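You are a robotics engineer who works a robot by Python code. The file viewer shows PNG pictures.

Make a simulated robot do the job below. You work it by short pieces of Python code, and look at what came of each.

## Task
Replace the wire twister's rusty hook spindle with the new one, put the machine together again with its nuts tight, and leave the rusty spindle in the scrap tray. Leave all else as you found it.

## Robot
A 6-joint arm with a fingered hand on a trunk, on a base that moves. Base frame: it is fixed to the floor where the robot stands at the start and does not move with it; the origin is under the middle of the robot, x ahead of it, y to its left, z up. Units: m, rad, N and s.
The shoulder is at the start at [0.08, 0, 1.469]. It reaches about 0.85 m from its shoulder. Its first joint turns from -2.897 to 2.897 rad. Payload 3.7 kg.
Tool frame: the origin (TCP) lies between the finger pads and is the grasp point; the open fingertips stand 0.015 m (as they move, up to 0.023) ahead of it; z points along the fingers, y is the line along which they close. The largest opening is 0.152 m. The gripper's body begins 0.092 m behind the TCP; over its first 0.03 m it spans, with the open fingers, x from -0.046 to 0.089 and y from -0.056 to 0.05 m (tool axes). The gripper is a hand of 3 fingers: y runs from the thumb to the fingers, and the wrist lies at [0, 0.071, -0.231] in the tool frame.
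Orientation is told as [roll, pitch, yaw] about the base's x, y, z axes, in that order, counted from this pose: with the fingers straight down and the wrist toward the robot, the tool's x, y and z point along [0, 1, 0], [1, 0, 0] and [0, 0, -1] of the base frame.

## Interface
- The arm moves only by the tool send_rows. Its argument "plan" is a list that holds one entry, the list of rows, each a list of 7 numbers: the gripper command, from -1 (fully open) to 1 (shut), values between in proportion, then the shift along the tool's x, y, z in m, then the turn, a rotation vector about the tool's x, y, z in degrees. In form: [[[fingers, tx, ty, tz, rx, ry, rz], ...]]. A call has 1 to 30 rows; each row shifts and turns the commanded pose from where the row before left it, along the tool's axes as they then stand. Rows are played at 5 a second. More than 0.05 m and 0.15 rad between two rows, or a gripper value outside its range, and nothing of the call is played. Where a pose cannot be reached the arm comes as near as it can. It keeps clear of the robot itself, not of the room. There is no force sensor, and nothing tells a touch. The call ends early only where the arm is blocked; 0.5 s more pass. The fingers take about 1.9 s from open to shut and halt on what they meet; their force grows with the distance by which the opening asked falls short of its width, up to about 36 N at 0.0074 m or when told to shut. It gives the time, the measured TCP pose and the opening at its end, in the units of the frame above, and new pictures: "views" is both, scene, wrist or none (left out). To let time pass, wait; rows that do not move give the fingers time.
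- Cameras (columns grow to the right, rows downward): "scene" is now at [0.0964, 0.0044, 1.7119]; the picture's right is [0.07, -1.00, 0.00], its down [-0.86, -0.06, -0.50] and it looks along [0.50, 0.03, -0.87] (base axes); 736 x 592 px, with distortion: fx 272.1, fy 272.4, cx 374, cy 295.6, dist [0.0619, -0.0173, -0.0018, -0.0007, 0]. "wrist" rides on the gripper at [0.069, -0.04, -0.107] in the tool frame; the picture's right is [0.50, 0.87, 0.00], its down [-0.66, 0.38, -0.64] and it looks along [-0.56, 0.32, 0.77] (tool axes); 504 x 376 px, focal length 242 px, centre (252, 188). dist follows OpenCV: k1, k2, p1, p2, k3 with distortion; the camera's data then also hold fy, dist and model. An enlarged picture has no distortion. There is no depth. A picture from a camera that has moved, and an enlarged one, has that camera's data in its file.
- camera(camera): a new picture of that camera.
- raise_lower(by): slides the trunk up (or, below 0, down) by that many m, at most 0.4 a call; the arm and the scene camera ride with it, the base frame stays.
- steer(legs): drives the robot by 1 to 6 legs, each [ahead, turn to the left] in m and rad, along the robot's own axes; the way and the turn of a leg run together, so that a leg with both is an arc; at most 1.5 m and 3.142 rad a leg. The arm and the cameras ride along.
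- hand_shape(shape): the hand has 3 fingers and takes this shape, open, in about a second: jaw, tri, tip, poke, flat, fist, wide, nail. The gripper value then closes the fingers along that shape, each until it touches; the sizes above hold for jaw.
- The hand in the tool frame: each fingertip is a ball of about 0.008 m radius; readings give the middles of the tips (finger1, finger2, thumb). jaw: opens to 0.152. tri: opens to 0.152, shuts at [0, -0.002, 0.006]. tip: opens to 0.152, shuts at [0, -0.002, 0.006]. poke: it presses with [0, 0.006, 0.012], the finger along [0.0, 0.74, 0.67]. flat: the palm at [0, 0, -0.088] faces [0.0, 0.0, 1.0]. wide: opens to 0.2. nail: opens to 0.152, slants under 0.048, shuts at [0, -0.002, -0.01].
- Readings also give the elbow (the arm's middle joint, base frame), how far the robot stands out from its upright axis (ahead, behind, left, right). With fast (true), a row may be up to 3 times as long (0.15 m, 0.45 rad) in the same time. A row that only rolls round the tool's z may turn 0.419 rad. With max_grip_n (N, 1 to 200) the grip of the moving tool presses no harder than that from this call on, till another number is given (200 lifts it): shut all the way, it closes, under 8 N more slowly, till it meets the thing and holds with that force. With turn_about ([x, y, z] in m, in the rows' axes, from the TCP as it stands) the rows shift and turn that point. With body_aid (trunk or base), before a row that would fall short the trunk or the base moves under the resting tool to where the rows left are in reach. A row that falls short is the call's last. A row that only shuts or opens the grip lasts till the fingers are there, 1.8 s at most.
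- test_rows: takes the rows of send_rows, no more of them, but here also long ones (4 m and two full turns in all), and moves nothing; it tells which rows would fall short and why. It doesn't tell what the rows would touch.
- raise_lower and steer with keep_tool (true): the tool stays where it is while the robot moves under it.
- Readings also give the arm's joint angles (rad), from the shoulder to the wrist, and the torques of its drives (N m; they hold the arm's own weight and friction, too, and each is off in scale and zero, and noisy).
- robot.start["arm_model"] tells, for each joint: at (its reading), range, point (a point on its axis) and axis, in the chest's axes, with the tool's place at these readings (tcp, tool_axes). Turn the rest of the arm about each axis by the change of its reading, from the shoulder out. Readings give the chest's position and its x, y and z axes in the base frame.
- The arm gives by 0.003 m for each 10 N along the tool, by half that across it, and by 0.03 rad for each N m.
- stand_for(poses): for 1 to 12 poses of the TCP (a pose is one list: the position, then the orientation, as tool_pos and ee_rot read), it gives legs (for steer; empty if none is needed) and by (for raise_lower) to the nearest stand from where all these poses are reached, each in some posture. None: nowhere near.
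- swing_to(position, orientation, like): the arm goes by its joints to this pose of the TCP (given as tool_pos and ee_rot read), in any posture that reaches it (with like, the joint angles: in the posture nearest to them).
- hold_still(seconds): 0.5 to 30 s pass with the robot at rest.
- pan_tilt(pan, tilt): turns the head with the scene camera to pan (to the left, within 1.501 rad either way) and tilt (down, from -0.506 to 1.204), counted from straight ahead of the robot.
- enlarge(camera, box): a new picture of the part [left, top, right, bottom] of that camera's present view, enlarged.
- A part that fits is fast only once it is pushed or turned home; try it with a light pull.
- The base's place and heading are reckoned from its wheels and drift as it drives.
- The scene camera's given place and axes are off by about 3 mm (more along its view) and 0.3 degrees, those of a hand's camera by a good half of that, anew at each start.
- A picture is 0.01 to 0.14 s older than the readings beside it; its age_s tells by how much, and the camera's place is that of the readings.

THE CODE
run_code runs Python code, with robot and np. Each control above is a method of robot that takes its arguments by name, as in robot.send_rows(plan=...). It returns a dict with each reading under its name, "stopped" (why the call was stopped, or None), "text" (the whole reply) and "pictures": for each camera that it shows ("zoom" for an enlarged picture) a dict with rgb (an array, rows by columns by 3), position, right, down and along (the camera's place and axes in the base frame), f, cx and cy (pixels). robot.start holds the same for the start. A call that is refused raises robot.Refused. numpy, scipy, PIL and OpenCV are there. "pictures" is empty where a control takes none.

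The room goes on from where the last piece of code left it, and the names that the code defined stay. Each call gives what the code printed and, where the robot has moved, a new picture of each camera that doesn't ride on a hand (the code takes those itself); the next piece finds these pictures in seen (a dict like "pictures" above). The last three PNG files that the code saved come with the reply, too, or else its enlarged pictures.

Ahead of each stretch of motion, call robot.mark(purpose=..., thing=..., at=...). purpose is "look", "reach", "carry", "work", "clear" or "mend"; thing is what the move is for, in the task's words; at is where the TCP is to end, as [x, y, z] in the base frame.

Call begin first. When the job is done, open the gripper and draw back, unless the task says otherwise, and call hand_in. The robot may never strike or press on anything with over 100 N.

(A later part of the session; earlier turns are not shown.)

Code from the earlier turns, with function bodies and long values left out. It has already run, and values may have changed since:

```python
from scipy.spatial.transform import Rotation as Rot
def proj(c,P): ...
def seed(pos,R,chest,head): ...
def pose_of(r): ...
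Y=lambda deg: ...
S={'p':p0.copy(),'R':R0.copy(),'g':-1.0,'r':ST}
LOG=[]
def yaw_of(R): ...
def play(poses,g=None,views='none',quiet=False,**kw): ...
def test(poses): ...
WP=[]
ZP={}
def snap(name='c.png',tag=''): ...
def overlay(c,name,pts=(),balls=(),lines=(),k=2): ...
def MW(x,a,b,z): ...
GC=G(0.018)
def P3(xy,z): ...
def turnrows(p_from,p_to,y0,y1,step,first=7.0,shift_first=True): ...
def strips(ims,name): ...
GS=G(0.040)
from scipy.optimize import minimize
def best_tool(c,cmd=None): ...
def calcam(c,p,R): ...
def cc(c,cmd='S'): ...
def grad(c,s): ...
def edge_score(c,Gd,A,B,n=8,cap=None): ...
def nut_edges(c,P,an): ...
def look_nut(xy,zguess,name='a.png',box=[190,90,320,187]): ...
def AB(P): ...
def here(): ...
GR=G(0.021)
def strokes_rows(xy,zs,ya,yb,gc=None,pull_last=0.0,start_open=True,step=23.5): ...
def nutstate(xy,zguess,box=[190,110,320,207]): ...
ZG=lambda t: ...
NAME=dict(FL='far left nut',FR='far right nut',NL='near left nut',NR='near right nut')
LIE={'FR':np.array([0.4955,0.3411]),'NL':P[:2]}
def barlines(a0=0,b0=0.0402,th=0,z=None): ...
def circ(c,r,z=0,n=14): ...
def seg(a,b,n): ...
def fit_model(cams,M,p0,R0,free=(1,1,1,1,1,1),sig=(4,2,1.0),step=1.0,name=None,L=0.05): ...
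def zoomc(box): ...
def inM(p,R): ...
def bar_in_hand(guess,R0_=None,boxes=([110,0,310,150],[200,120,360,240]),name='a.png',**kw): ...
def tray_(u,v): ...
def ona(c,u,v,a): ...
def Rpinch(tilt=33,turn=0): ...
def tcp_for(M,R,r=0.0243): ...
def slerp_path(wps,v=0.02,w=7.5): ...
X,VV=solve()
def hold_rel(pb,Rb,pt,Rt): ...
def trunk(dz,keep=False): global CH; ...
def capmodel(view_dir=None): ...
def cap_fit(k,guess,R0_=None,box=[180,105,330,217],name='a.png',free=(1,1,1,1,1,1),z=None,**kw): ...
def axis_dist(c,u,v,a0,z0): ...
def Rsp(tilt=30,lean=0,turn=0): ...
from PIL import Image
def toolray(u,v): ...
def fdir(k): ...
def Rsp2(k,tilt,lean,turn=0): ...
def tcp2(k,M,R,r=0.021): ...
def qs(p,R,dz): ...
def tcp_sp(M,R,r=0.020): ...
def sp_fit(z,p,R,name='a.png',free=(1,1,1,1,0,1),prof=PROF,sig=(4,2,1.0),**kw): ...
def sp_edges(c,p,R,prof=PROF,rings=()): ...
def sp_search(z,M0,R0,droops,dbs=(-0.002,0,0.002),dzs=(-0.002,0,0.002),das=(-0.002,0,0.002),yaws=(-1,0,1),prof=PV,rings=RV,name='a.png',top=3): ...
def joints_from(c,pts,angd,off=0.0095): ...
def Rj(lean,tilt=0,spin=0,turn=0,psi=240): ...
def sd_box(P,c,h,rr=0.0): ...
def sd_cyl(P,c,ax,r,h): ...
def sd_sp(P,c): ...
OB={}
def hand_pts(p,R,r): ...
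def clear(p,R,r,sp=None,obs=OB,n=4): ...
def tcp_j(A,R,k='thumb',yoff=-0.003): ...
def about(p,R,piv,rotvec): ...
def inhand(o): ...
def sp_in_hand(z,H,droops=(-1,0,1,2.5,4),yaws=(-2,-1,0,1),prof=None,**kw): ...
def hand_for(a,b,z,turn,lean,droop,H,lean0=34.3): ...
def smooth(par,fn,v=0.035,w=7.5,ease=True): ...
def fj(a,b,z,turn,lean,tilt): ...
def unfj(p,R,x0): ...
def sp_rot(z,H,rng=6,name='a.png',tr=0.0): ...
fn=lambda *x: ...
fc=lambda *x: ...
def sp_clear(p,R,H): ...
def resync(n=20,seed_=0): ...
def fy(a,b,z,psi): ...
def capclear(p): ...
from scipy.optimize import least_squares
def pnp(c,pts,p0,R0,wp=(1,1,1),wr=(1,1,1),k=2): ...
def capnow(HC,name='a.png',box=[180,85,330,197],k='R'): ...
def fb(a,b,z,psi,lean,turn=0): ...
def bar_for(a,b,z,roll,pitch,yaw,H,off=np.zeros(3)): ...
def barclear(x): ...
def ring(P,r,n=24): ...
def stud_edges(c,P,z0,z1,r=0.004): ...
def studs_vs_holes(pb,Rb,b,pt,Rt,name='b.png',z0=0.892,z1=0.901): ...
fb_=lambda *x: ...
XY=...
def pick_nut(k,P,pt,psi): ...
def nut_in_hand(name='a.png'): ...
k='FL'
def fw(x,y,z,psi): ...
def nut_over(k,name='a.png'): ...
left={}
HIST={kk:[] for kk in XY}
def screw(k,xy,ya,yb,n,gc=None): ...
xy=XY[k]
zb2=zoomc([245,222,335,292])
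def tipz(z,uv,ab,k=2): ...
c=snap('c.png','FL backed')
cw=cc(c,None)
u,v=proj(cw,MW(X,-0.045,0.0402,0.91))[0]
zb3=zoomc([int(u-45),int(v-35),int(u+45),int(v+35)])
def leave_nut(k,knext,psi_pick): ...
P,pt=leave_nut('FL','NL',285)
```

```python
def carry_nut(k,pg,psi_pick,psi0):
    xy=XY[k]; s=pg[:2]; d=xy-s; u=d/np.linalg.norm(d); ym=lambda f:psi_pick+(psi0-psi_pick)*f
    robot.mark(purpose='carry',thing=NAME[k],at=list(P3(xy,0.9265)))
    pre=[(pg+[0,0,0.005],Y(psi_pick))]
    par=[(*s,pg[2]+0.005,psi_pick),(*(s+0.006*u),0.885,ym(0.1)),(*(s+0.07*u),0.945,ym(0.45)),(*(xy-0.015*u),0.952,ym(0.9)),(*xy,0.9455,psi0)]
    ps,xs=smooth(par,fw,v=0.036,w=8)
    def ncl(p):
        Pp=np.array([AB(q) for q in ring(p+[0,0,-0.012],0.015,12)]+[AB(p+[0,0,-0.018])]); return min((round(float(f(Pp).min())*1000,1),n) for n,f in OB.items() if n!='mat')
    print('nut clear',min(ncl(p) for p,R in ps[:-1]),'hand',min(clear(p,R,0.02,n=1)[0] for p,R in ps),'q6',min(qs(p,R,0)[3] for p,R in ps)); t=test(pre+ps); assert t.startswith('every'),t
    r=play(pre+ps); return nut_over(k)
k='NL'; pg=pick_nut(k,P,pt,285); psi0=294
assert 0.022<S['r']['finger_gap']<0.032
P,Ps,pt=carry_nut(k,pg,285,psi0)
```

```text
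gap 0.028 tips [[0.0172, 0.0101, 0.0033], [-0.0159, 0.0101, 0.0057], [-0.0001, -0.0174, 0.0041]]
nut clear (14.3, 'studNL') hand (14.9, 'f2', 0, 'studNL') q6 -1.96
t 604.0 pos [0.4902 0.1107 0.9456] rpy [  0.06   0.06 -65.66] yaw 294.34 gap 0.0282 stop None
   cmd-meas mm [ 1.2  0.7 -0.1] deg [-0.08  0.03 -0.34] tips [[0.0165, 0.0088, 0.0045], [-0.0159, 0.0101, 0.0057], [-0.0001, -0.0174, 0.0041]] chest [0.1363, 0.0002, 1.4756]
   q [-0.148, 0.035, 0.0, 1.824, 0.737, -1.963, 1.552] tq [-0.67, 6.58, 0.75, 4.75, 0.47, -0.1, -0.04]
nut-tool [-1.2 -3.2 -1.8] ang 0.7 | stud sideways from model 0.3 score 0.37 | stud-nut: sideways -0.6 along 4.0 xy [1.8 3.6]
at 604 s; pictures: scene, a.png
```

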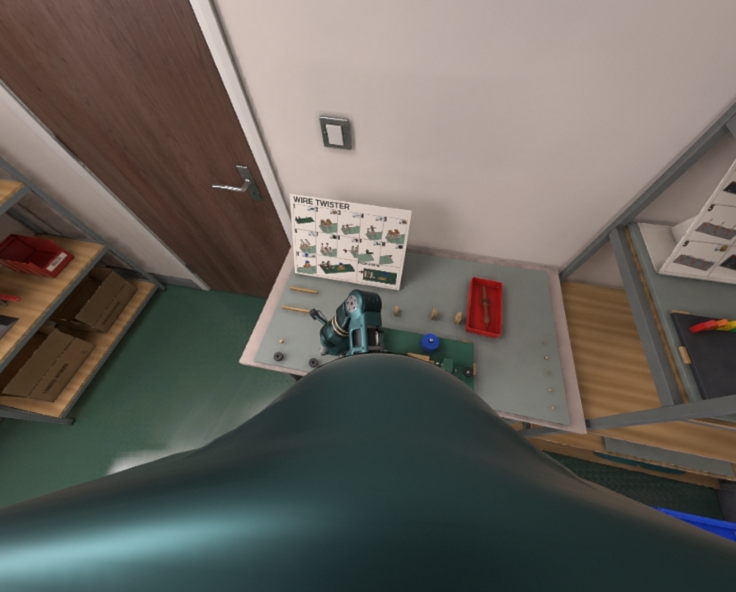

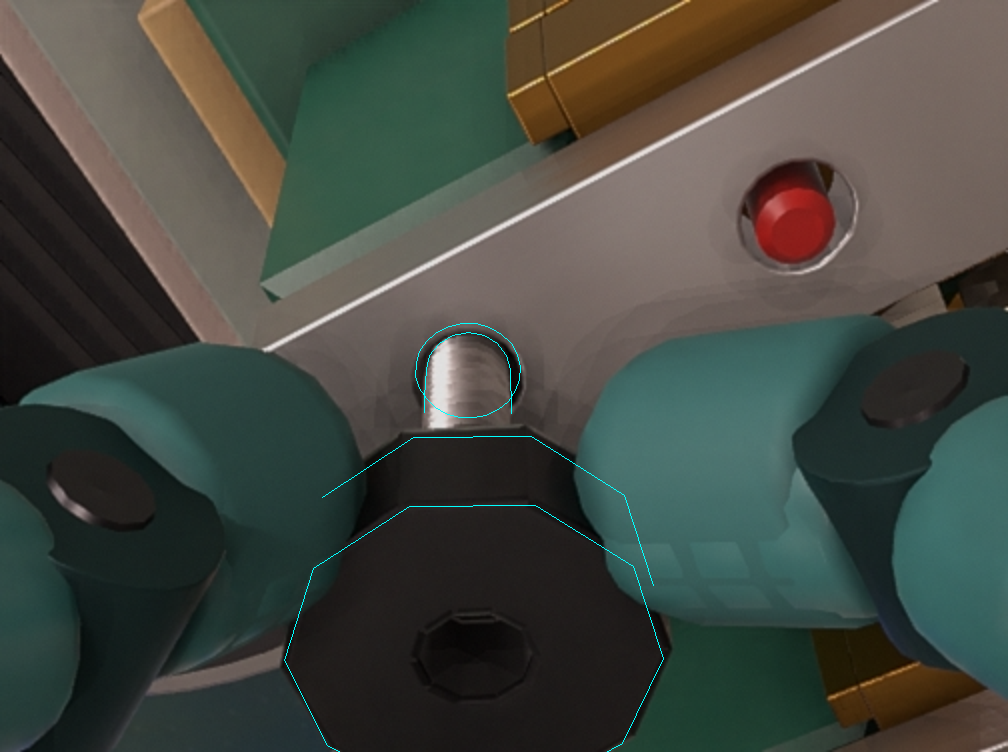

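```python
z=zoomc([200,125,300,200]); ZNL=z; Image.fromarray(z['rgb']).resize((1008,752),Image.BICUBIC).save('a.png')
```

```text
at 604 s; pictures: a.png
```

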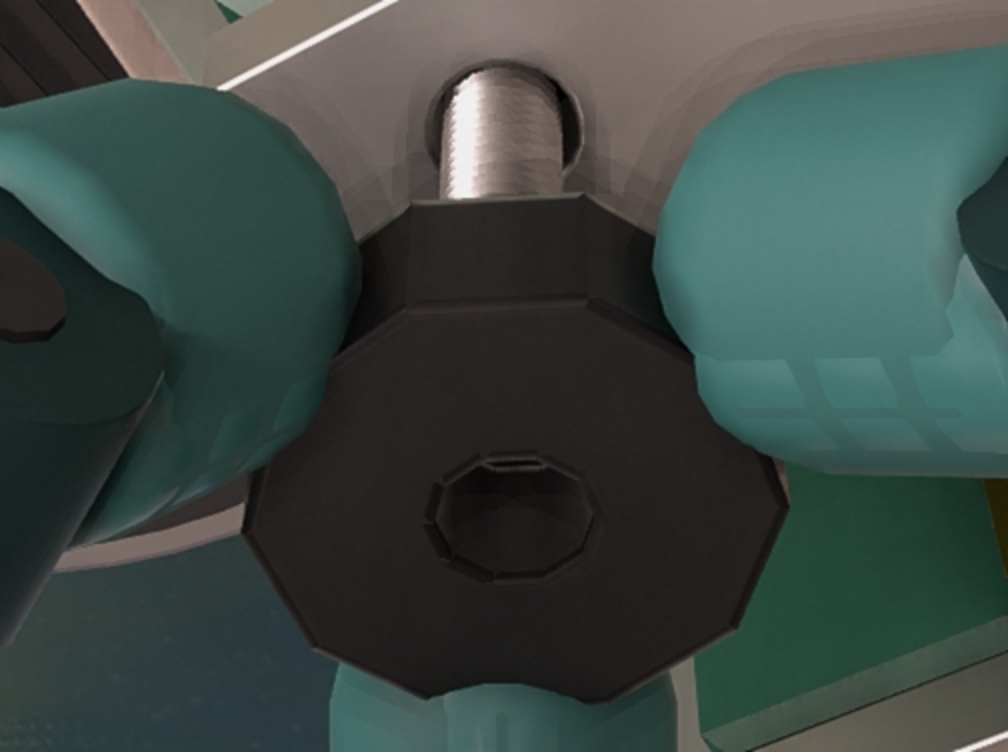

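```python
pt,Rt=best_tool(z,here()); c=calcam(z,pt,Rt)
top=[(407,307),(588,300),(789,508),(738,628),(600,705),(430,701),(313,648),(243,530)]; idx=[0,1,3,4,5,6,7,8]; bot=[(412,204),(584,195)]
e=np.array(c['right'])*[1,1,0]; e/=np.linalg.norm(e); f=np.cross([0,0,1],e)
def nutpts(y,Rn=0.0152):
    R=Rot.from_rotvec(np.radians(y[3]*e+y[4]*f)).as_matrix(); P=pt+(y[0]*e+y[1]*f+[0,0,y[2]])/1000
    an=np.radians(108+y[5]-36*np.array(idx+[0,1])); V=Rn*(np.outer(np.cos(an),e)+np.outer(np.sin(an),f)); V[-2:,2]-=0.010
    return np.r_[V@R.T+P,[P]],P,R
for Rn in (0.01495,0.0152,0.0154):
    s=least_squares(lambda y:(proj(c,nutpts(y,Rn)[0])*2-np.array(top+bot+[(514,516)])).ravel(),np.zeros(6)); _,Pn,Rn_=nutpts(s.x,Rn)
    print(Rn,'sideways, along, up mm; tilts; spin',s.x.round(1),'rms',np.sqrt(np.mean(s.fun**2)).round(1),'bottom centre - tool',((Pn-0.016*Rn_[:,2]-pt)@np.c_[e,f,[0,0,1]]*1000).round(1))
print('tips',[((Rt@np.array(t_))@np.c_[e,f,[0,0,1]]*1000).round(1) for t_ in S['r']['fingertips']])
```

```text
0.01495 sideways, along, up mm; tilts; spin [ 1.  -0.9  1.1  2.6  0.6  2.4] rms 4.3 bottom centre - tool [  0.8  -0.1 -14.9]
0.0152 sideways, along, up mm; tilts; spin [ 0.9 -2.1 -0.5  2.8  0.6  2.4] rms 4.3 bottom centre - tool [  0.8  -1.3 -16.5]
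0.0154 sideways, along, up mm; tilts; spin [ 0.9 -3.  -1.8  2.9  0.6  2.4] rms 4.2 bottom centre - tool [  0.8  -2.2 -17.7]
tips [array([15.9,  9.9, -4.5]), array([  0.8, -18.8,  -5.7]), array([-15.1,   8.6,  -4.1])]
at 604 s; pictures: none, as the robot has not moved
```

```python
sh=(Ps-pt)[:2]-(0.0007*e-0.0005*f)[:2]; print(sh)
xy1=S['p'][:2]+sh; xy=XY[k]
ps=[(P3(xy1,z_),Y(psi0)) for z_ in (0.9415,0.9365,0.930,0.9248)]
r=play(ps); P,an,h,z=nutstate(xy,0.925); Image.fromarray(z['rgb']).save('b.png')
if -3.2<h<-1 and abs(r['tool_pos'][2]-0.9248)<0.003:
    robot.mark(purpose='work',thing=NAME[k],at=list(P3(xy,0.9242)))
    ps=turnrows(S['p'],P3(xy,0.9242),psi0,210.5,21,first=8); t=test(ps); print(t[:30])
    r=play(ps); P,an,h,z=nutstate(xy,0.925); Image.fromarray(z['rgb']).save('a.png')
```

```text
[0.0004 0.0012]
t 605.3 pos [0.4922 0.1134 0.9248] rpy [ -0.06  -0.11 -65.66] yaw 294.34 gap 0.0283 stop None
   cmd-meas mm [-0.4 -0.8  0. ] deg [ 0.13 -0.01 -0.34] tips [[0.0165, 0.0088, 0.0045], [-0.0159, 0.0101, 0.0057], [-0.0001, -0.0174, 0.0041]] chest [0.1362, 0.0005, 1.4756]
   q [-0.157, 0.03, 0.0, 1.747, 0.712, -1.901, 1.501] tq [-0.76, 6.99, 0.77, 5.31, 0.7, -0.09, -0.13]
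t 605.3 nut [0.4926 0.1117 0.9253] ang 4.1 stud above -1.8 0 | cmd-meas [-0.4 -0.8  0. ] gap 0.0283 tq [-0.76, 6.99, 0.77, 5.31, 0.7, -0.09, -0.13]
every row is in reach
fingerti
t 606.8 pos [0.493  0.1106 0.9228] rpy [  -0.17    0.34 -149.14] yaw 210.86 gap 0.0283 stop None
   cmd-meas mm [-1.6  0.8  1.4] deg [-0.32  0.21 -0.36] tips [[0.0165, 0.0088, 0.0045], [-0.0159, 0.0101, 0.0057], [-0.0001, -0.0174, 0.0041]] chest [0.1367, -0.0002, 1.4756]
   q [-0.332, -0.208, 0.0, 1.986, 0.152, -1.089, 2.915] tq [-0.79, 2.18, 0.8, 5.73, 0.04, 0.26, 0.01]
t 606.8 nut [0.4908 0.1108 0.9233] ang 29.8 stud above -1.5 -0.3 | cmd-meas [-1.6  0.8  1.4] gap 0.0283 tq [-0.79, 2.18, 0.8, 5.73, 0.04, 0.26, 0.01]
at 607 s; pictures: scene, b.png, a.png
```

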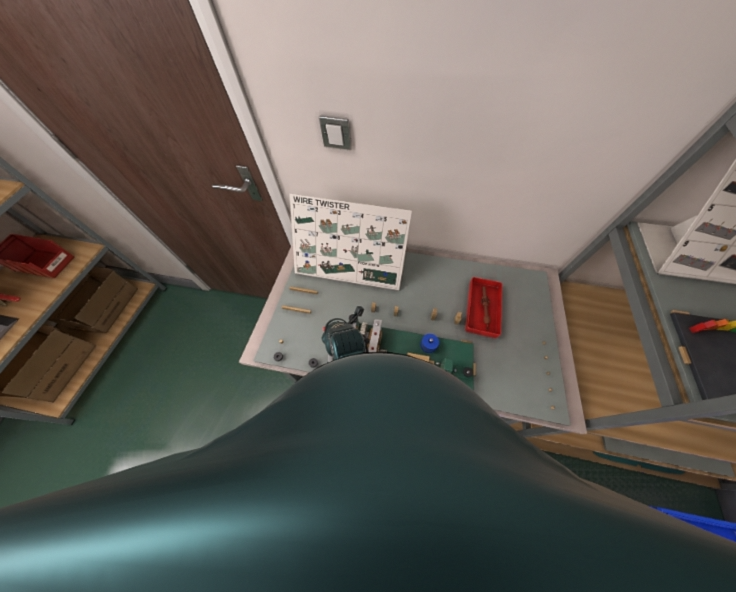

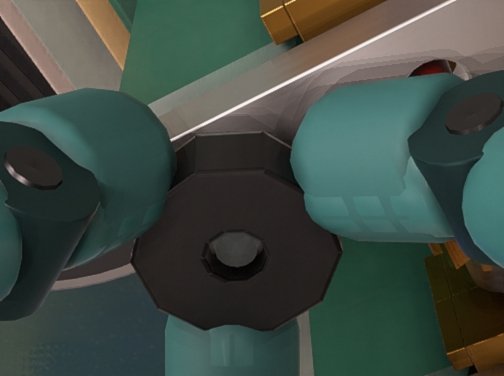

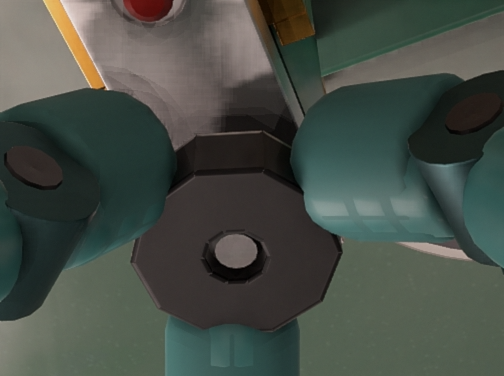

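```python
left[k]=1345
robot.mark(purpose='work',thing=NAME[k],at=list(P3(xy,0.9224)))
ps,gs=strokes_rows(xy,[0.9265,0.926],300.5,210.5); print(len(ps),test(ps)[:30])
P,an,h=screw(k,xy,300.5,210.5,2)
if h>-1.25: P,an,h=screw(k,xy,300.5,210.5,8)
```

```text
24 every row is in reach
fingerti
NL left 1165 t 615.0 nut [0.4918 0.1112 0.9239] ang 31.5 stud above -1.0 0 | cmd-meas [-2.3  0.2  1.8] gap 0.0283 tq [-1.37, 3.38, 0.71, 7.23, 0.59, 0.48, 0.17]
NL left 985 t 623.3 nut [0.4916 0.1109 0.9235] ang 30.1 stud above -0.6 0 | cmd-meas [-0.9  0.6  2.2] gap 0.0259 tq [-0.83, 2.6, 0.76, 6.4, 0.27, 0.26, 0.1]
NL left 805 t 631.4 nut [0.4908 0.111  0.9215] ang 32.3 stud above 0.3 -0.3 | cmd-meas [-1.1  0.5  1.9] gap 0.0267 tq [-1.05, 2.62, 0.8, 6.64, 0.26, 0.28, 0.07]
NL left 625 t 640.4 nut [0.4911 0.1116 0.9213] ang 32.3 stud above 1.0 -0.3 | cmd-meas [-1.   0.7  2. ] gap 0.0283 tq [-1.01, 4.46, 0.82, 8.3, 0.27, 0.76, 0.05]
NL left 445 t 648.7 nut [0.4904 0.1108 0.9202] ang 35.2 stud above 1.8 -0.3 | cmd-meas [-0.3  0.  -0.9] gap 0.0254 tq [-0.6, 2.85, 0.84, 6.66, 0.01, 0.34, -0.04]
at 649 s; pictures: scene, a.png
```

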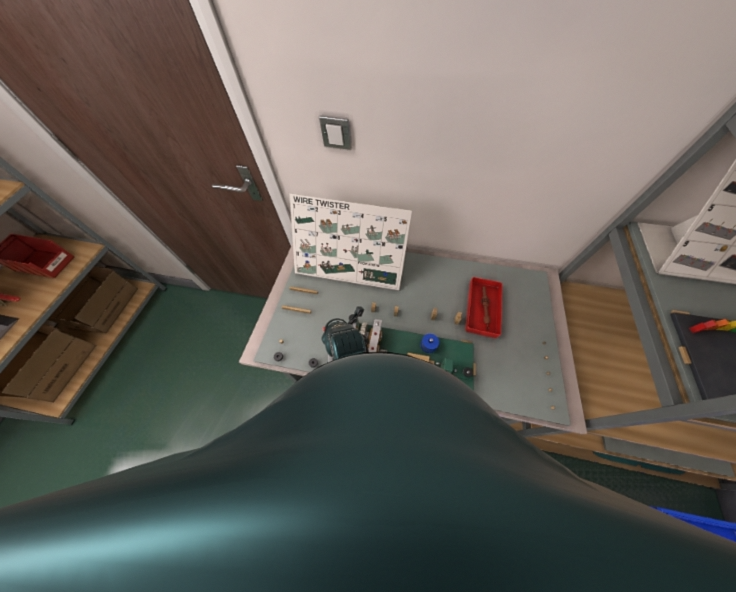

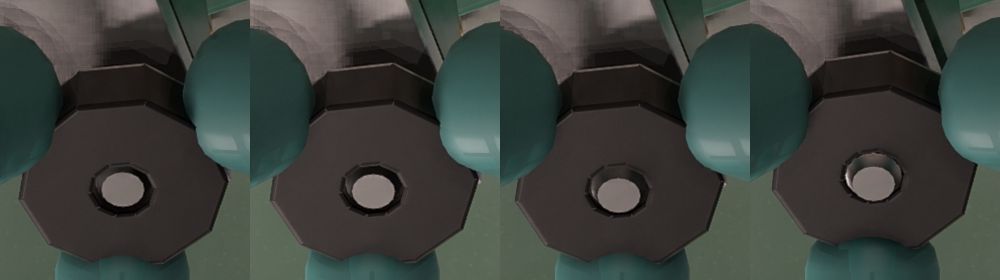

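```python
def one(k,xy,ya,yb,an0,gc=None):
    P,an,h=screw(k,xy,ya,yb,1,gc=GC if gc is None else gc); r=S['r']
    lost=(an-(an0-(ya-yb))+18)%36-18; ye=(yaw_of(pose_of(r)[1])-yb)
    print('    lost mod 36: %.1f  yaw lag %.2f  tq7 %.2f  stop %s'%(lost,ye,r['joint torques'][-1],r['stopped'])); return P,an,h,lost,ye
for i in range(4):
    P,an,h,lost,ye=one(k,xy,300.5,210.5,an)
    if abs(lost)>7 or ye>1.0 or S['r']['joint torques'][-1]>0.45: break
```

```text
NL left 355 t 653.3 nut [0.4901 0.1114 0.9204] ang 14.4 stud above 2.0 -0.3 | cmd-meas [-0.8  0.4 -0.6] gap 0.0296 tq [-0.94, 2.8, 0.75, 6.47, 0.26, 0.28, 0.08]
    lost mod 36: -2.8  yaw lag 0.19  tq7 0.08  stop None
NL left 265 t 657.3 nut [0.4914 0.1097 0.9221] ang 10.6 stud above 1.9 0 | cmd-meas [ 2.3  2.4 -1.2] gap 0.0304 tq [0.13, 6.83, 0.78, 8.74, -0.38, 1.99, -0.32]
    lost mod 36: 14.2  yaw lag 0.36  tq7 -0.32  stop None
at 657 s; pictures: scene, a.png
```

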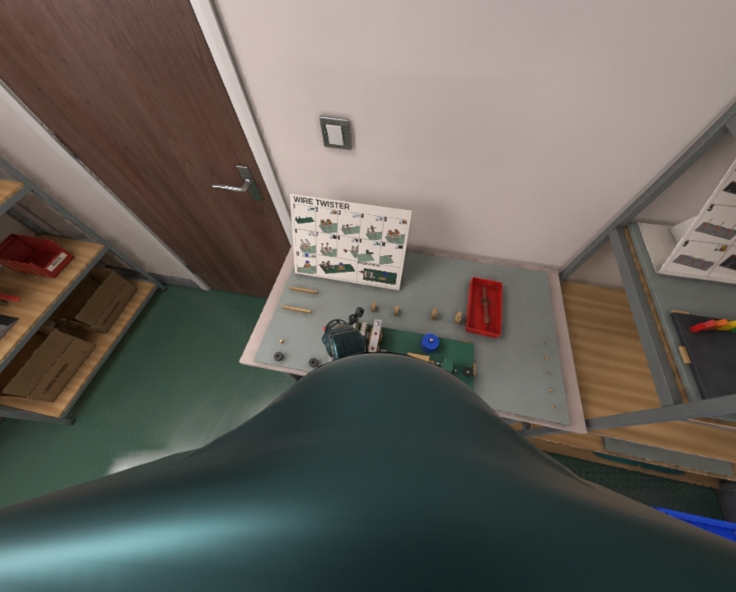

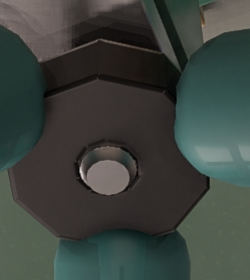

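```python
def nut_pose(z,P0,an0,name=None):
    """nut's top on the stud's known axis: fit only the sideways shift, along shift and spin; then the stud's disc"""
    c=cc(z,None); G1=grad(c,1.2); e=np.array(c['right'])*[1,1,0]; e/=np.linalg.norm(e); f=np.cross([0,0,1],e)
    def sc(y): return -edge_score(c,G1,*nut_edges(c,P0+(y[0]*e+y[1]*f)/1000,np.radians(y[2]*4)))
    best=None
    for u in (-1,0,1):
        for v in (-2,-1,0,1,2):
            y=np.array([u,v,an0/4.]); s=minimize(sc,y,method='Nelder-Mead',options=dict(initial_simplex=y+np.r_[np.zeros((1,3)),np.eye(3)*0.5],xatol=0.01,fatol=1e-6))
            if best is None or s.fun<best.fun: best=s
    P=P0+(best.x[0]*e+best.x[1]*f)/1000; an=best.x[2]*4
    cand=[]
    for h in np.arange(-2.5,4.5,0.05):
        for dx in np.arange(-0.4,0.41,0.1):
            V=ring(P+e*dx/1000+[0,0,h/1000],0.0029,16); cand.append((edge_score(c,G1,V[:-1],V[1:],n=2),h,dx))
    s,h,dx=max(cand)
    if name:
        A,B=nut_edges(c,P,np.radians(an)); overlay(c,name,lines=[np.array([a,b]) for a,b in zip(A,B)]+[ring(P+e*dx/1000+[0,0,h/1000],0.0029),ring(P,0.0047)],k=2)
    return an%36,round(h,2),round(dx,2),round(s,3)
z=zoomc([205,125,295,192]); print(nut_pose(z,P3(xy,0.921),10.6,'a.png')); c=snap('c.png','NL')
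print(HIST)
```

```text
(np.float64(10.512919170565073), np.float64(2.65), np.float64(-0.4), np.float64(0.298))
pic 41 NL
{'FL': [(1202, np.float64(25.91828218362866), np.float64(-1.1)), (988, np.float64(30.951804547338657), np.float64(-0.3)), (774, np.float64(35.911082137597), np.float64(0.5)), (560, np.float64(4.593944996788779), np.float64(1.2)), (346, np.float64(10.652376437464312), np.float64(1.9)), (132, np.float64(16.818512808092464), np.float64(2.6)), (25, np.float64(17.455355342969092), np.float64(3.0))], 'FR': [], 'NL': [(1165.0, np.float64(31.505954782896843), np.float64(-1.0)), (985.0, np.float64(30.112563073370186), np.float64(-0.6)), (805.0, np.float64(32.33698756420259), np.float64(0.3)), (625.0, np.float64(32.28365444922304), np.float64(1.0)), (445.0, np.float64(35.23641564467699), np.float64(1.8)), (355.0, np.float64(14.43336562428626), np.float64(2.0)), (265.0, np.float64(10.621620105282705), np.float64(1.9))], 'NR': []}
at 657 s; pictures: a.png, c.png
```

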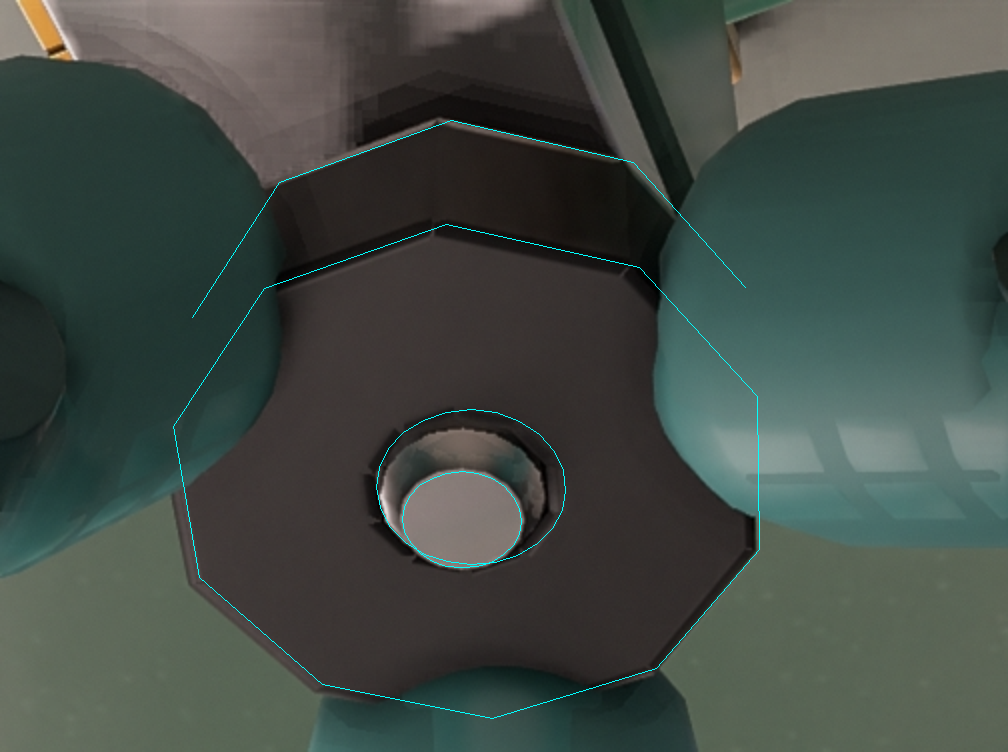

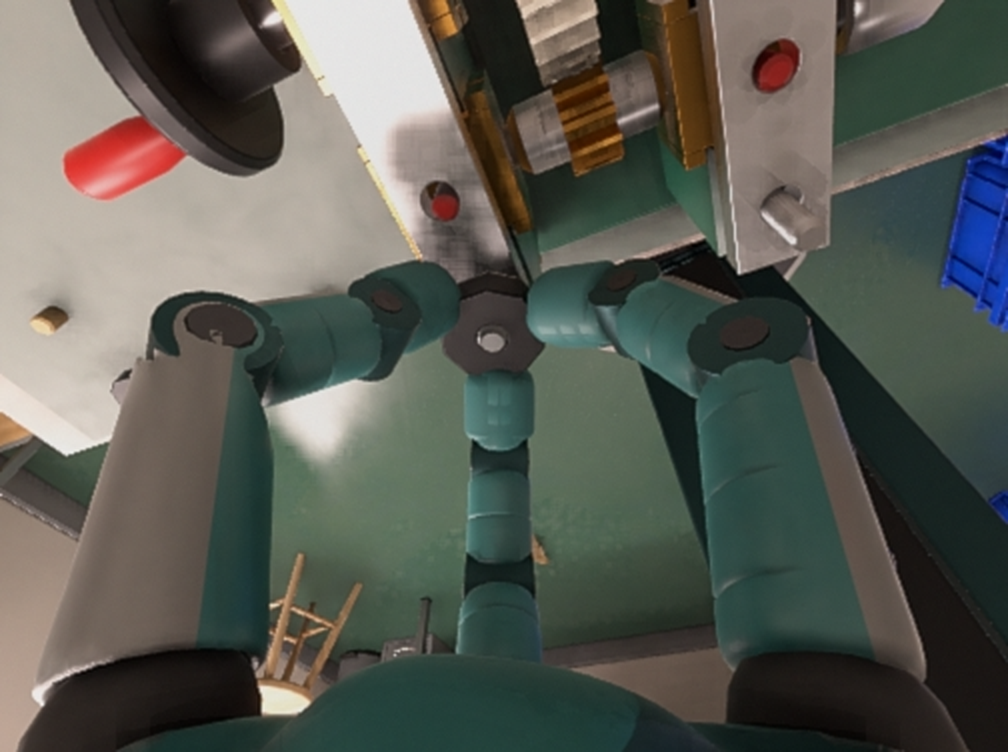

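```python
def stroke(k,xy,ya,yb,an0,gc=None,zg=None,wait=True):
    zg=ZG(max(left[k]-(ya-yb)/2,0))-0.0002 if zg is None else zg
    ps,gs=strokes_rows(xy,[zg],ya,yb,gc=GR if gc is None else gc)
    if wait: ps=[ps[0]]+ps; gs=[gs[0]]+gs
    r=play(ps,g=gs,quiet=True); return state(k,xy,an0,ya-yb)
def state(k,xy,an0,d):
    r=S['r']; P,an,h,z=nutstate(xy,0.9201+0.00122*max(left[k]-d,0)/360); Image.fromarray(z['rgb']).save('a.png')
    lost=(an-(an0-d)+18)%36-18; ye=yaw_of(pose_of(r)[1])-yaw_of(S['R']); left[k]-=d-lost; HIST[k].append((left[k],an,h))
    print('    left %.0f  lost mod 36: %.1f  yaw lag %.2f  tq7 %.2f  stop %s'%(left[k],lost,ye,r['joint torques'][-1],r['stopped'])); return an,h,lost,ye
left[k]=280
for i in range(3):
    an,h,lost,ye=stroke(k,xy,300.5,210.5,an)
    if abs(lost)>7 or ye>1.0: break
```

```text
t 661.4 nut [0.4903 0.1108 0.9202] ang 25.1 stud above 2.3 -0.3 | cmd-meas [ 0.  -0.8  0.3] gap 0.0296 tq [-0.36, 2.67, 0.82, 6.59, -0.24, 0.31, -0.09]
    left 187  lost mod 36: -3.5  yaw lag 0.02  tq7 -0.09  stop None
t 665.9 nut [0.4903 0.1103 0.9201] ang 9.8 stud above 2.2 0 | cmd-meas [0.3 0.8 1.3] gap 0.0276 tq [-0.74, 3.26, 0.71, 7.02, 0.23, 0.24, 0.04]
    left 99  lost mod 36: 2.6  yaw lag 0.30  tq7 0.04  stop None
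t 670.6 nut [0.4908 0.1106 0.9197] ang 30.5 stud above 2.8 -0.3 | cmd-meas [-0.3  1.3  1.5] gap 0.0271 tq [-0.82, 2.24, 0.86, 6.7, 0.23, 0.03, 0.08]
    left 12  lost mod 36: 2.7  yaw lag 0.30  tq7 0.08  stop None
at 671 s; pictures: scene, a.png
```

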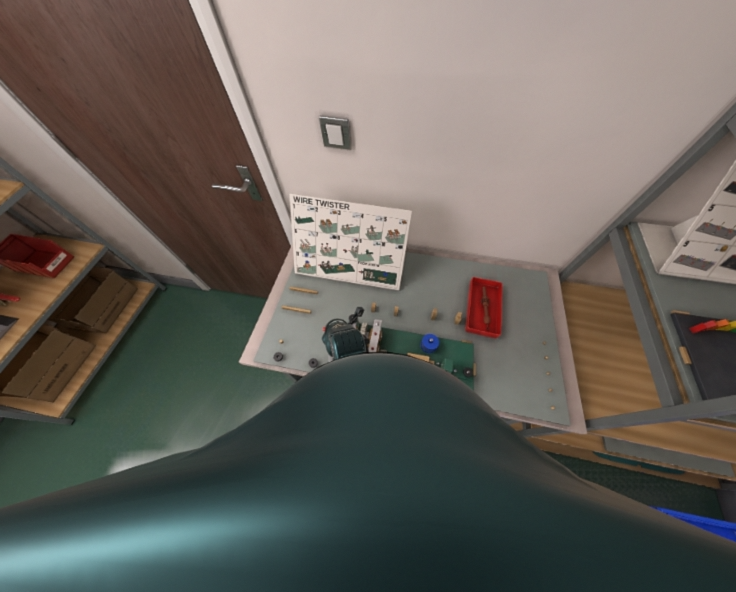

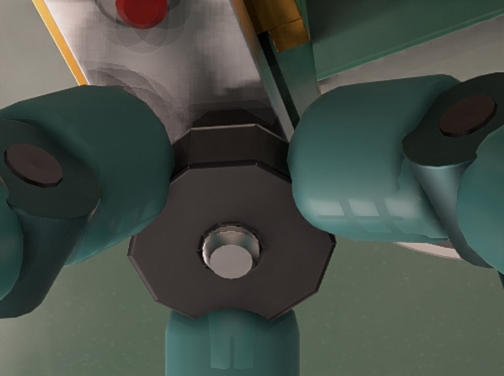

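```python
def creep(k,xy,ya,yb,an0,d=22.5,regrip=True,stop_lost=9):
    y=ya; ims=[]; tl=0
    while y-d>=yb-0.1:
        if regrip and y==ya:
            ps,gs=strokes_rows(xy,[0.9221],ya,ya-d,gc=GC); ps=[ps[0]]+ps; gs=[gs[0]]+gs; r=play(ps,g=gs,quiet=True)
        else: r=play([(S['p'],Y(y-d/2)),(S['p'],Y(y-d))],quiet=True)
        y-=d; an0,h,lost,ye=state(k,xy,an0,d); ims.append(np.array(Image.open('a.png'))[60:340,110:360])
        if r['stopped'] or ye>1.3 or ((lost>stop_lost or lost<-12) and y!=ya-d): break
    strips(ims,'a.png'); return an0,h,lost,ye
an,h,lost,ye=creep(k,xy,300.5,210.5,an)
```

```text
t 674.6 nut [0.4909 0.1105 0.9202] ang 8.7 stud above 3.0 0 | cmd-meas [ 0.  -1.6 -0.4] gap 0.0253 tq [0.26, 4.45, 0.83, 5.69, 0.23, -0.72, 0.23]
    left -10  lost mod 36: 0.7  yaw lag 0.70  tq7 0.23  stop None
t 675.3 nut [0.4906 0.1101 0.9195] ang 20.6 stud above 2.9 0.3 | cmd-meas [-0.6 -0.1  0.2] gap 0.0255 tq [-0.34, 3.29, 0.78, 5.84, 0.23, -0.37, 0.11]
    left -34  lost mod 36: -1.6  yaw lag 0.22  tq7 0.11  stop None
t 676.1 nut [0.49   0.1104 0.9186] ang 33.7 stud above 3.2 0.3 | cmd-meas [-0.8  0.6  0.5] gap 0.0256 tq [-0.28, 2.39, 0.9, 6.42, 0.08, -0.27, 0.08]
    left -57  lost mod 36: -0.4  yaw lag 0.15  tq7 0.08  stop None
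t 677.0 nut [0.4919 0.1107 0.9199] ang 12.8 stud above 2.9 0 | cmd-meas [-2.  -0.1  0.9] gap 0.0255 tq [-0.88, 2.17, 0.87, 6.8, 0.16, 0.01, 0.11]
    left -78  lost mod 36: 1.5  yaw lag 0.59  tq7 0.11  stop None
at 677 s; pictures: scene, a.png
```

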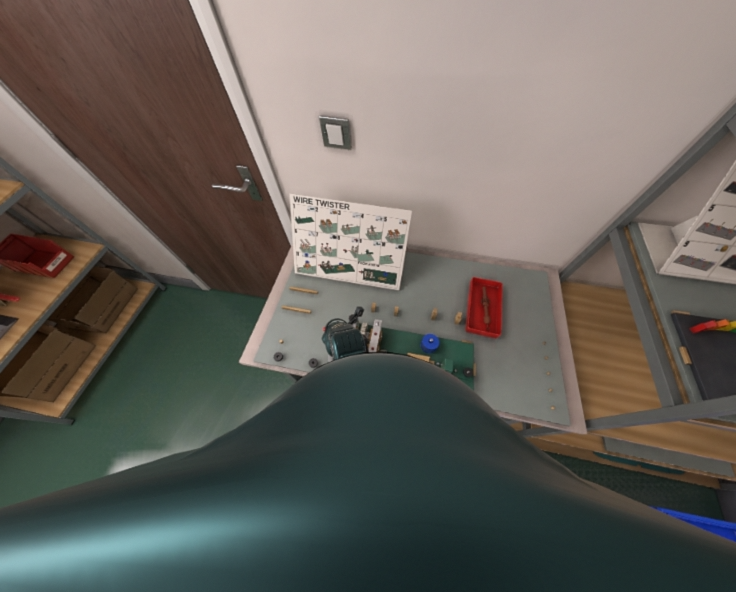

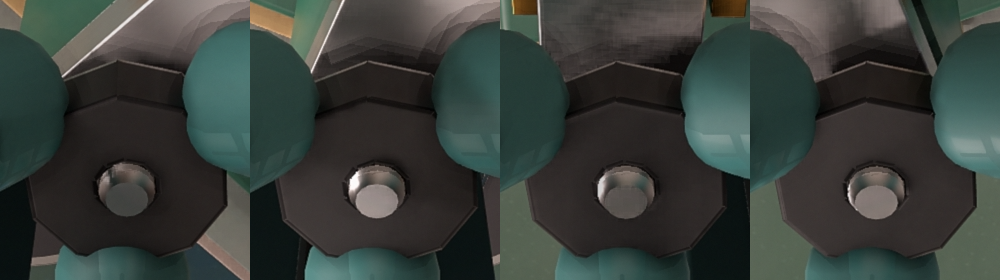

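```python
an,h,lost,ye=creep(k,xy,300.5,210.5,an)
```

```text
t 681.4 nut [0.4914 0.1107 0.9197] ang 26.0 stud above 3.2 0 | cmd-meas [ 0.  -0.7 -0.6] gap 0.0255 tq [0.7, 4.57, 0.79, 5.66, 0.18, -0.66, 0.24]
    left -101  lost mod 36: -0.2  yaw lag 0.53  tq7 0.24  stop None
t 682.2 nut [0.4916 0.1113 0.9205] ang 3.7 stud above 2.9 0 | cmd-meas [-0.4 -0.3 -0.5] gap 0.0254 tq [-0.02, 3.46, 0.81, 5.81, 0.09, -0.2, 0.1]
    left -123  lost mod 36: 0.1  yaw lag 0.57  tq7 0.10  stop None
t 683.1 nut [0.4907 0.1111 0.9178] ang 17.7 stud above 3.6 0.3 | cmd-meas [-1.3  0.3  0.5] gap 0.0254 tq [-0.13, 2.73, 0.78, 6.24, -0.01, 0.07, 0.04]
    left -145  lost mod 36: 0.6  yaw lag 0.49  tq7 0.04  stop None
t 684.0 nut [0.4906 0.1107 0.9187] ang 32.5 stud above 3.5 -0.3 | cmd-meas [-1.2  0.7  0.5] gap 0.0253 tq [-0.67, 2.37, 0.72, 6.36, 0.09, 0.22, 0.13]
    left -166  lost mod 36: 1.3  yaw lag 0.65  tq7 0.13  stop None
at 684 s; pictures: scene, a.png
```

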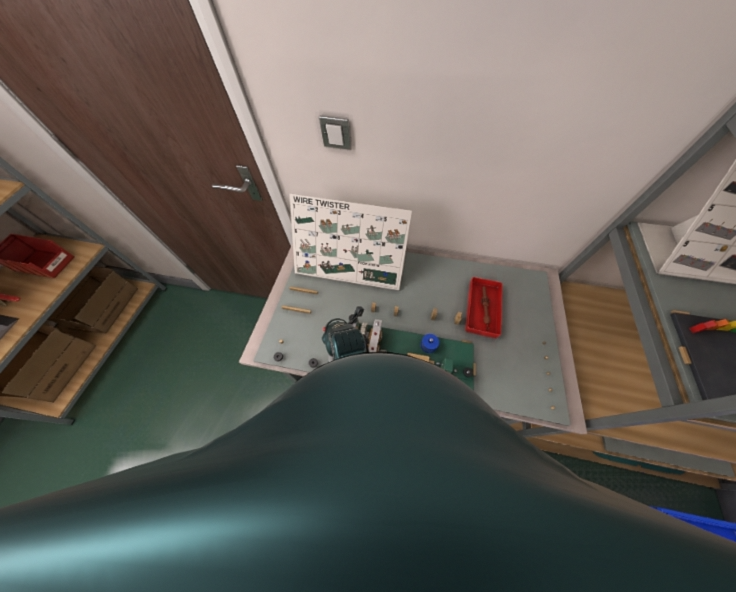

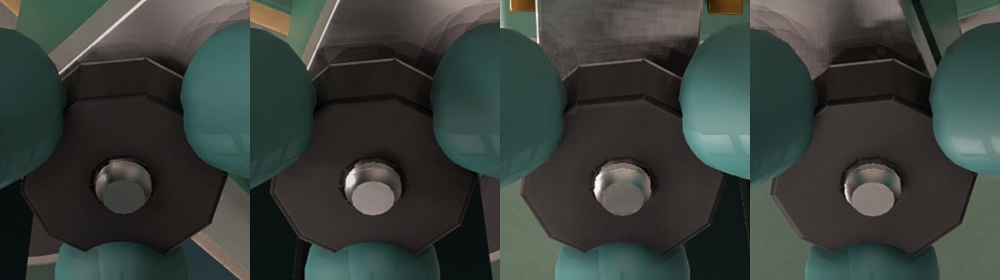

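```python
def Mz(r,xy):
    p,R=pose_of(r); ch=np.array(r['chest position']); ch=np.array([0.136,0.0005,ch[2]]); y=yaw_of(R)
    qa=seed(P3(xy,p[2]),Y(y-1),ch,0); qb=seed(P3(xy,p[2]),Y(y+1),ch,0); dq=(qa-qb)/np.radians(2)
    return float(dq@np.array(r['joint torques'])),y,dq
for kk in ('FL','NL'):
    print(kk)
    for r_ in LOG:
        p=np.array(r_['tool_pos'])
        if r_['time']>520 and np.linalg.norm(p[:2]-XY[kk])<0.005 and p[2]<0.93:
            m,y,dq=Mz(r_,XY[kk]); print('  t',r_['time'],'psi',round(y,1),'M',round(m,2),'gap',r_['finger_gap'])
print(dq.round(2)); print(list(ZP.keys())); print([(i,c_['tag']) for i,c_ in enumerate(WP)][:12])
```

```text
FL
  t 525.1 psi 301.9 M -0.73 gap 0.027
  t 526.8 psi 202.7 M 0.17 gap 0.0268
  t 536.1 psi 203.0 M 0.2 gap 0.0268
  t 546.0 psi 203.2 M 0.11 gap 0.028
  t 555.7 psi 202.8 M 0.17 gap 0.0284
  t 564.8 psi 203.2 M 0.24 gap 0.0273
  t 575.0 psi 203.5 M -0.09 gap 0.0262
  t 584.7 psi 203.4 M 0.11 gap 0.0253
  t 589.7 psi 203.5 M 0.2 gap 0.0299
  t 592.8 psi 237.2 M 0.0 gap 0.0271
  t 593.7 psi 217.3 M 0.21 gap 0.0271
  t 594.8 psi 262.0 M -0.7 gap 0.0278
  t 597.2 psi 262.1 M -0.48 gap 0.0404
NL
  t 605.3 psi 294.3 M -0.31 gap 0.0283
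  t 606.8 psi 210.9 M 0.39 gap 0.0283
  t 615.0 psi 210.9 M 0.33 gap 0.0283
  t 623.3 psi 210.6 M 0.32 gap 0.0259
  t 631.4 psi 210.5 M 0.36 gap 0.0267
  t 640.4 psi 210.8 M 0.39 gap 0.0283
  t 648.7 psi 210.8 M 0.3 gap 0.0254
  t 653.3 psi 210.7 M 0.33 gap 0.0296
  t 657.3 psi 210.9 M 0.27 gap 0.0304
  t 661.4 psi 210.5 M 0.38 gap 0.0296
  t 665.9 psi 210.8 M 0.23 gap 0.0276
  t 670.6 psi 210.8 M 0.31 gap 0.0271
  t 674.6 psi 278.7 M 0.08 gap 0.0253
  t 675.3 psi 255.7 M 0.3 gap 0.0255
  t 676.1 psi 233.1 M 0.42 gap 0.0256
  t 677.0 psi 211.1 M 0.44 gap 0.0255
  t 681.4 psi 278.5 M 0.1 gap 0.0255
  t 682.2 psi 256.1 M 0.37 gap 0.0254
  t 683.1 psi 233.5 M 0.51 gap 0.0254
  t 684.0 psi 211.1 M 0.49 gap 0.0253
[-0.3  -0.04  0.    0.04 -0.92  0.2   1.42]
['a1', 'a2', 'b1', 'b2', 'b3', 'c1', 'c2', 'c3', 'c4', 'd1', 'e1', 'e2', 'e3', 'e4', 'e5', 'e6', 'e7', 'e8', 'e9', 'e10', 'e11', 'f1', 'g1', 'h1', 'k1', 'm1', 'm2', 'm3', 'm4', 'm5', 'm6', 'm7', 'm8', 'm9', 'm10', 'n1', 'n2', 'o1', 'o2', 'o3', 'q1', 'q2', 'q3', 'k2', 'q4', 'k3', 'capRover', 'capLover']
[(0, 'pre-drive'), (1, 'above FL'), (2, 'pre FL'), (3, 'grip FL'), (4, 'FL turned'), (5, 'spin1'), (6, 'FL set'), (7, 'at NR'), (8, 'above bar L'), (9, 'grip bar L'), (10, 'bar L lifted'), (11, 'bar L thumb')]
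at 684 s; pictures: none, as the robot has not moved
```

```python
ks=[k_ for k_ in ZP if k_[0] in 'abcdef'][:24]
for k_ in ks: print(k_,np.round(ZP[k_]['tool'][0],4),round(yaw_of(ZP[k_]['tool'][1])),round(ZP[k_]['f']))
ims=[np.array(Image.fromarray(ZP[k_]['rgb']).resize((252,188))) for k_ in ks]
while len(ims)%6: ims.append(np.zeros_like(ims[0]))
Image.fromarray(np.concatenate([np.concatenate(ims[i:i+6],1) for i in range(0,len(ims),6)],0)).save('a.png')
```

```text
a1 [0.4632 0.094  0.9914] 235 812
a2 [0.4632 0.094  0.9914] 235 812
b1 [0.6004 0.0956 0.9903] 235 812
b2 [0.6004 0.0956 0.9903] 235 938
b3 [0.6004 0.0956 0.9903] 235 606
c1 [0.6048 0.0979 0.9372] 204 938
c2 [0.6048 0.0979 0.9372] 204 812
c3 [0.6048 0.0979 0.9372] 204 1213
c4 [0.6048 0.0979 0.9372] 204 910
d1 [0.6063 0.0961 0.9201] 204 938
e1 [0.6074 0.0976 0.9207] 304 938
e2 [0.6074 0.0976 0.9207] 304 610
e3 [0.6074 0.0976 0.9207] 304 910
e4 [0.6074 0.0975 0.921 ] 304 938
e5 [0.6068 0.0955 0.9222] 305 938
e6 [0.6067 0.097  0.9227] 305 938
e7 [0.6068 0.097  0.9228] 305 938
e8 [0.6062 0.0989 0.9242] 305 938
e9 [0.6059 0.0957 0.923 ] 305 938
e10 [0.6044 0.0961 0.9241] 305 938
e11 [0.6056 0.0973 0.9235] 305 938
f1 [0.5872 0.0976 0.9272] 233 938
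capRover [0.5117 0.0272 0.9299] 203 812
capLover [0.524  0.1067 0.9284] 264 812
at 684 s; pictures: a.png
```

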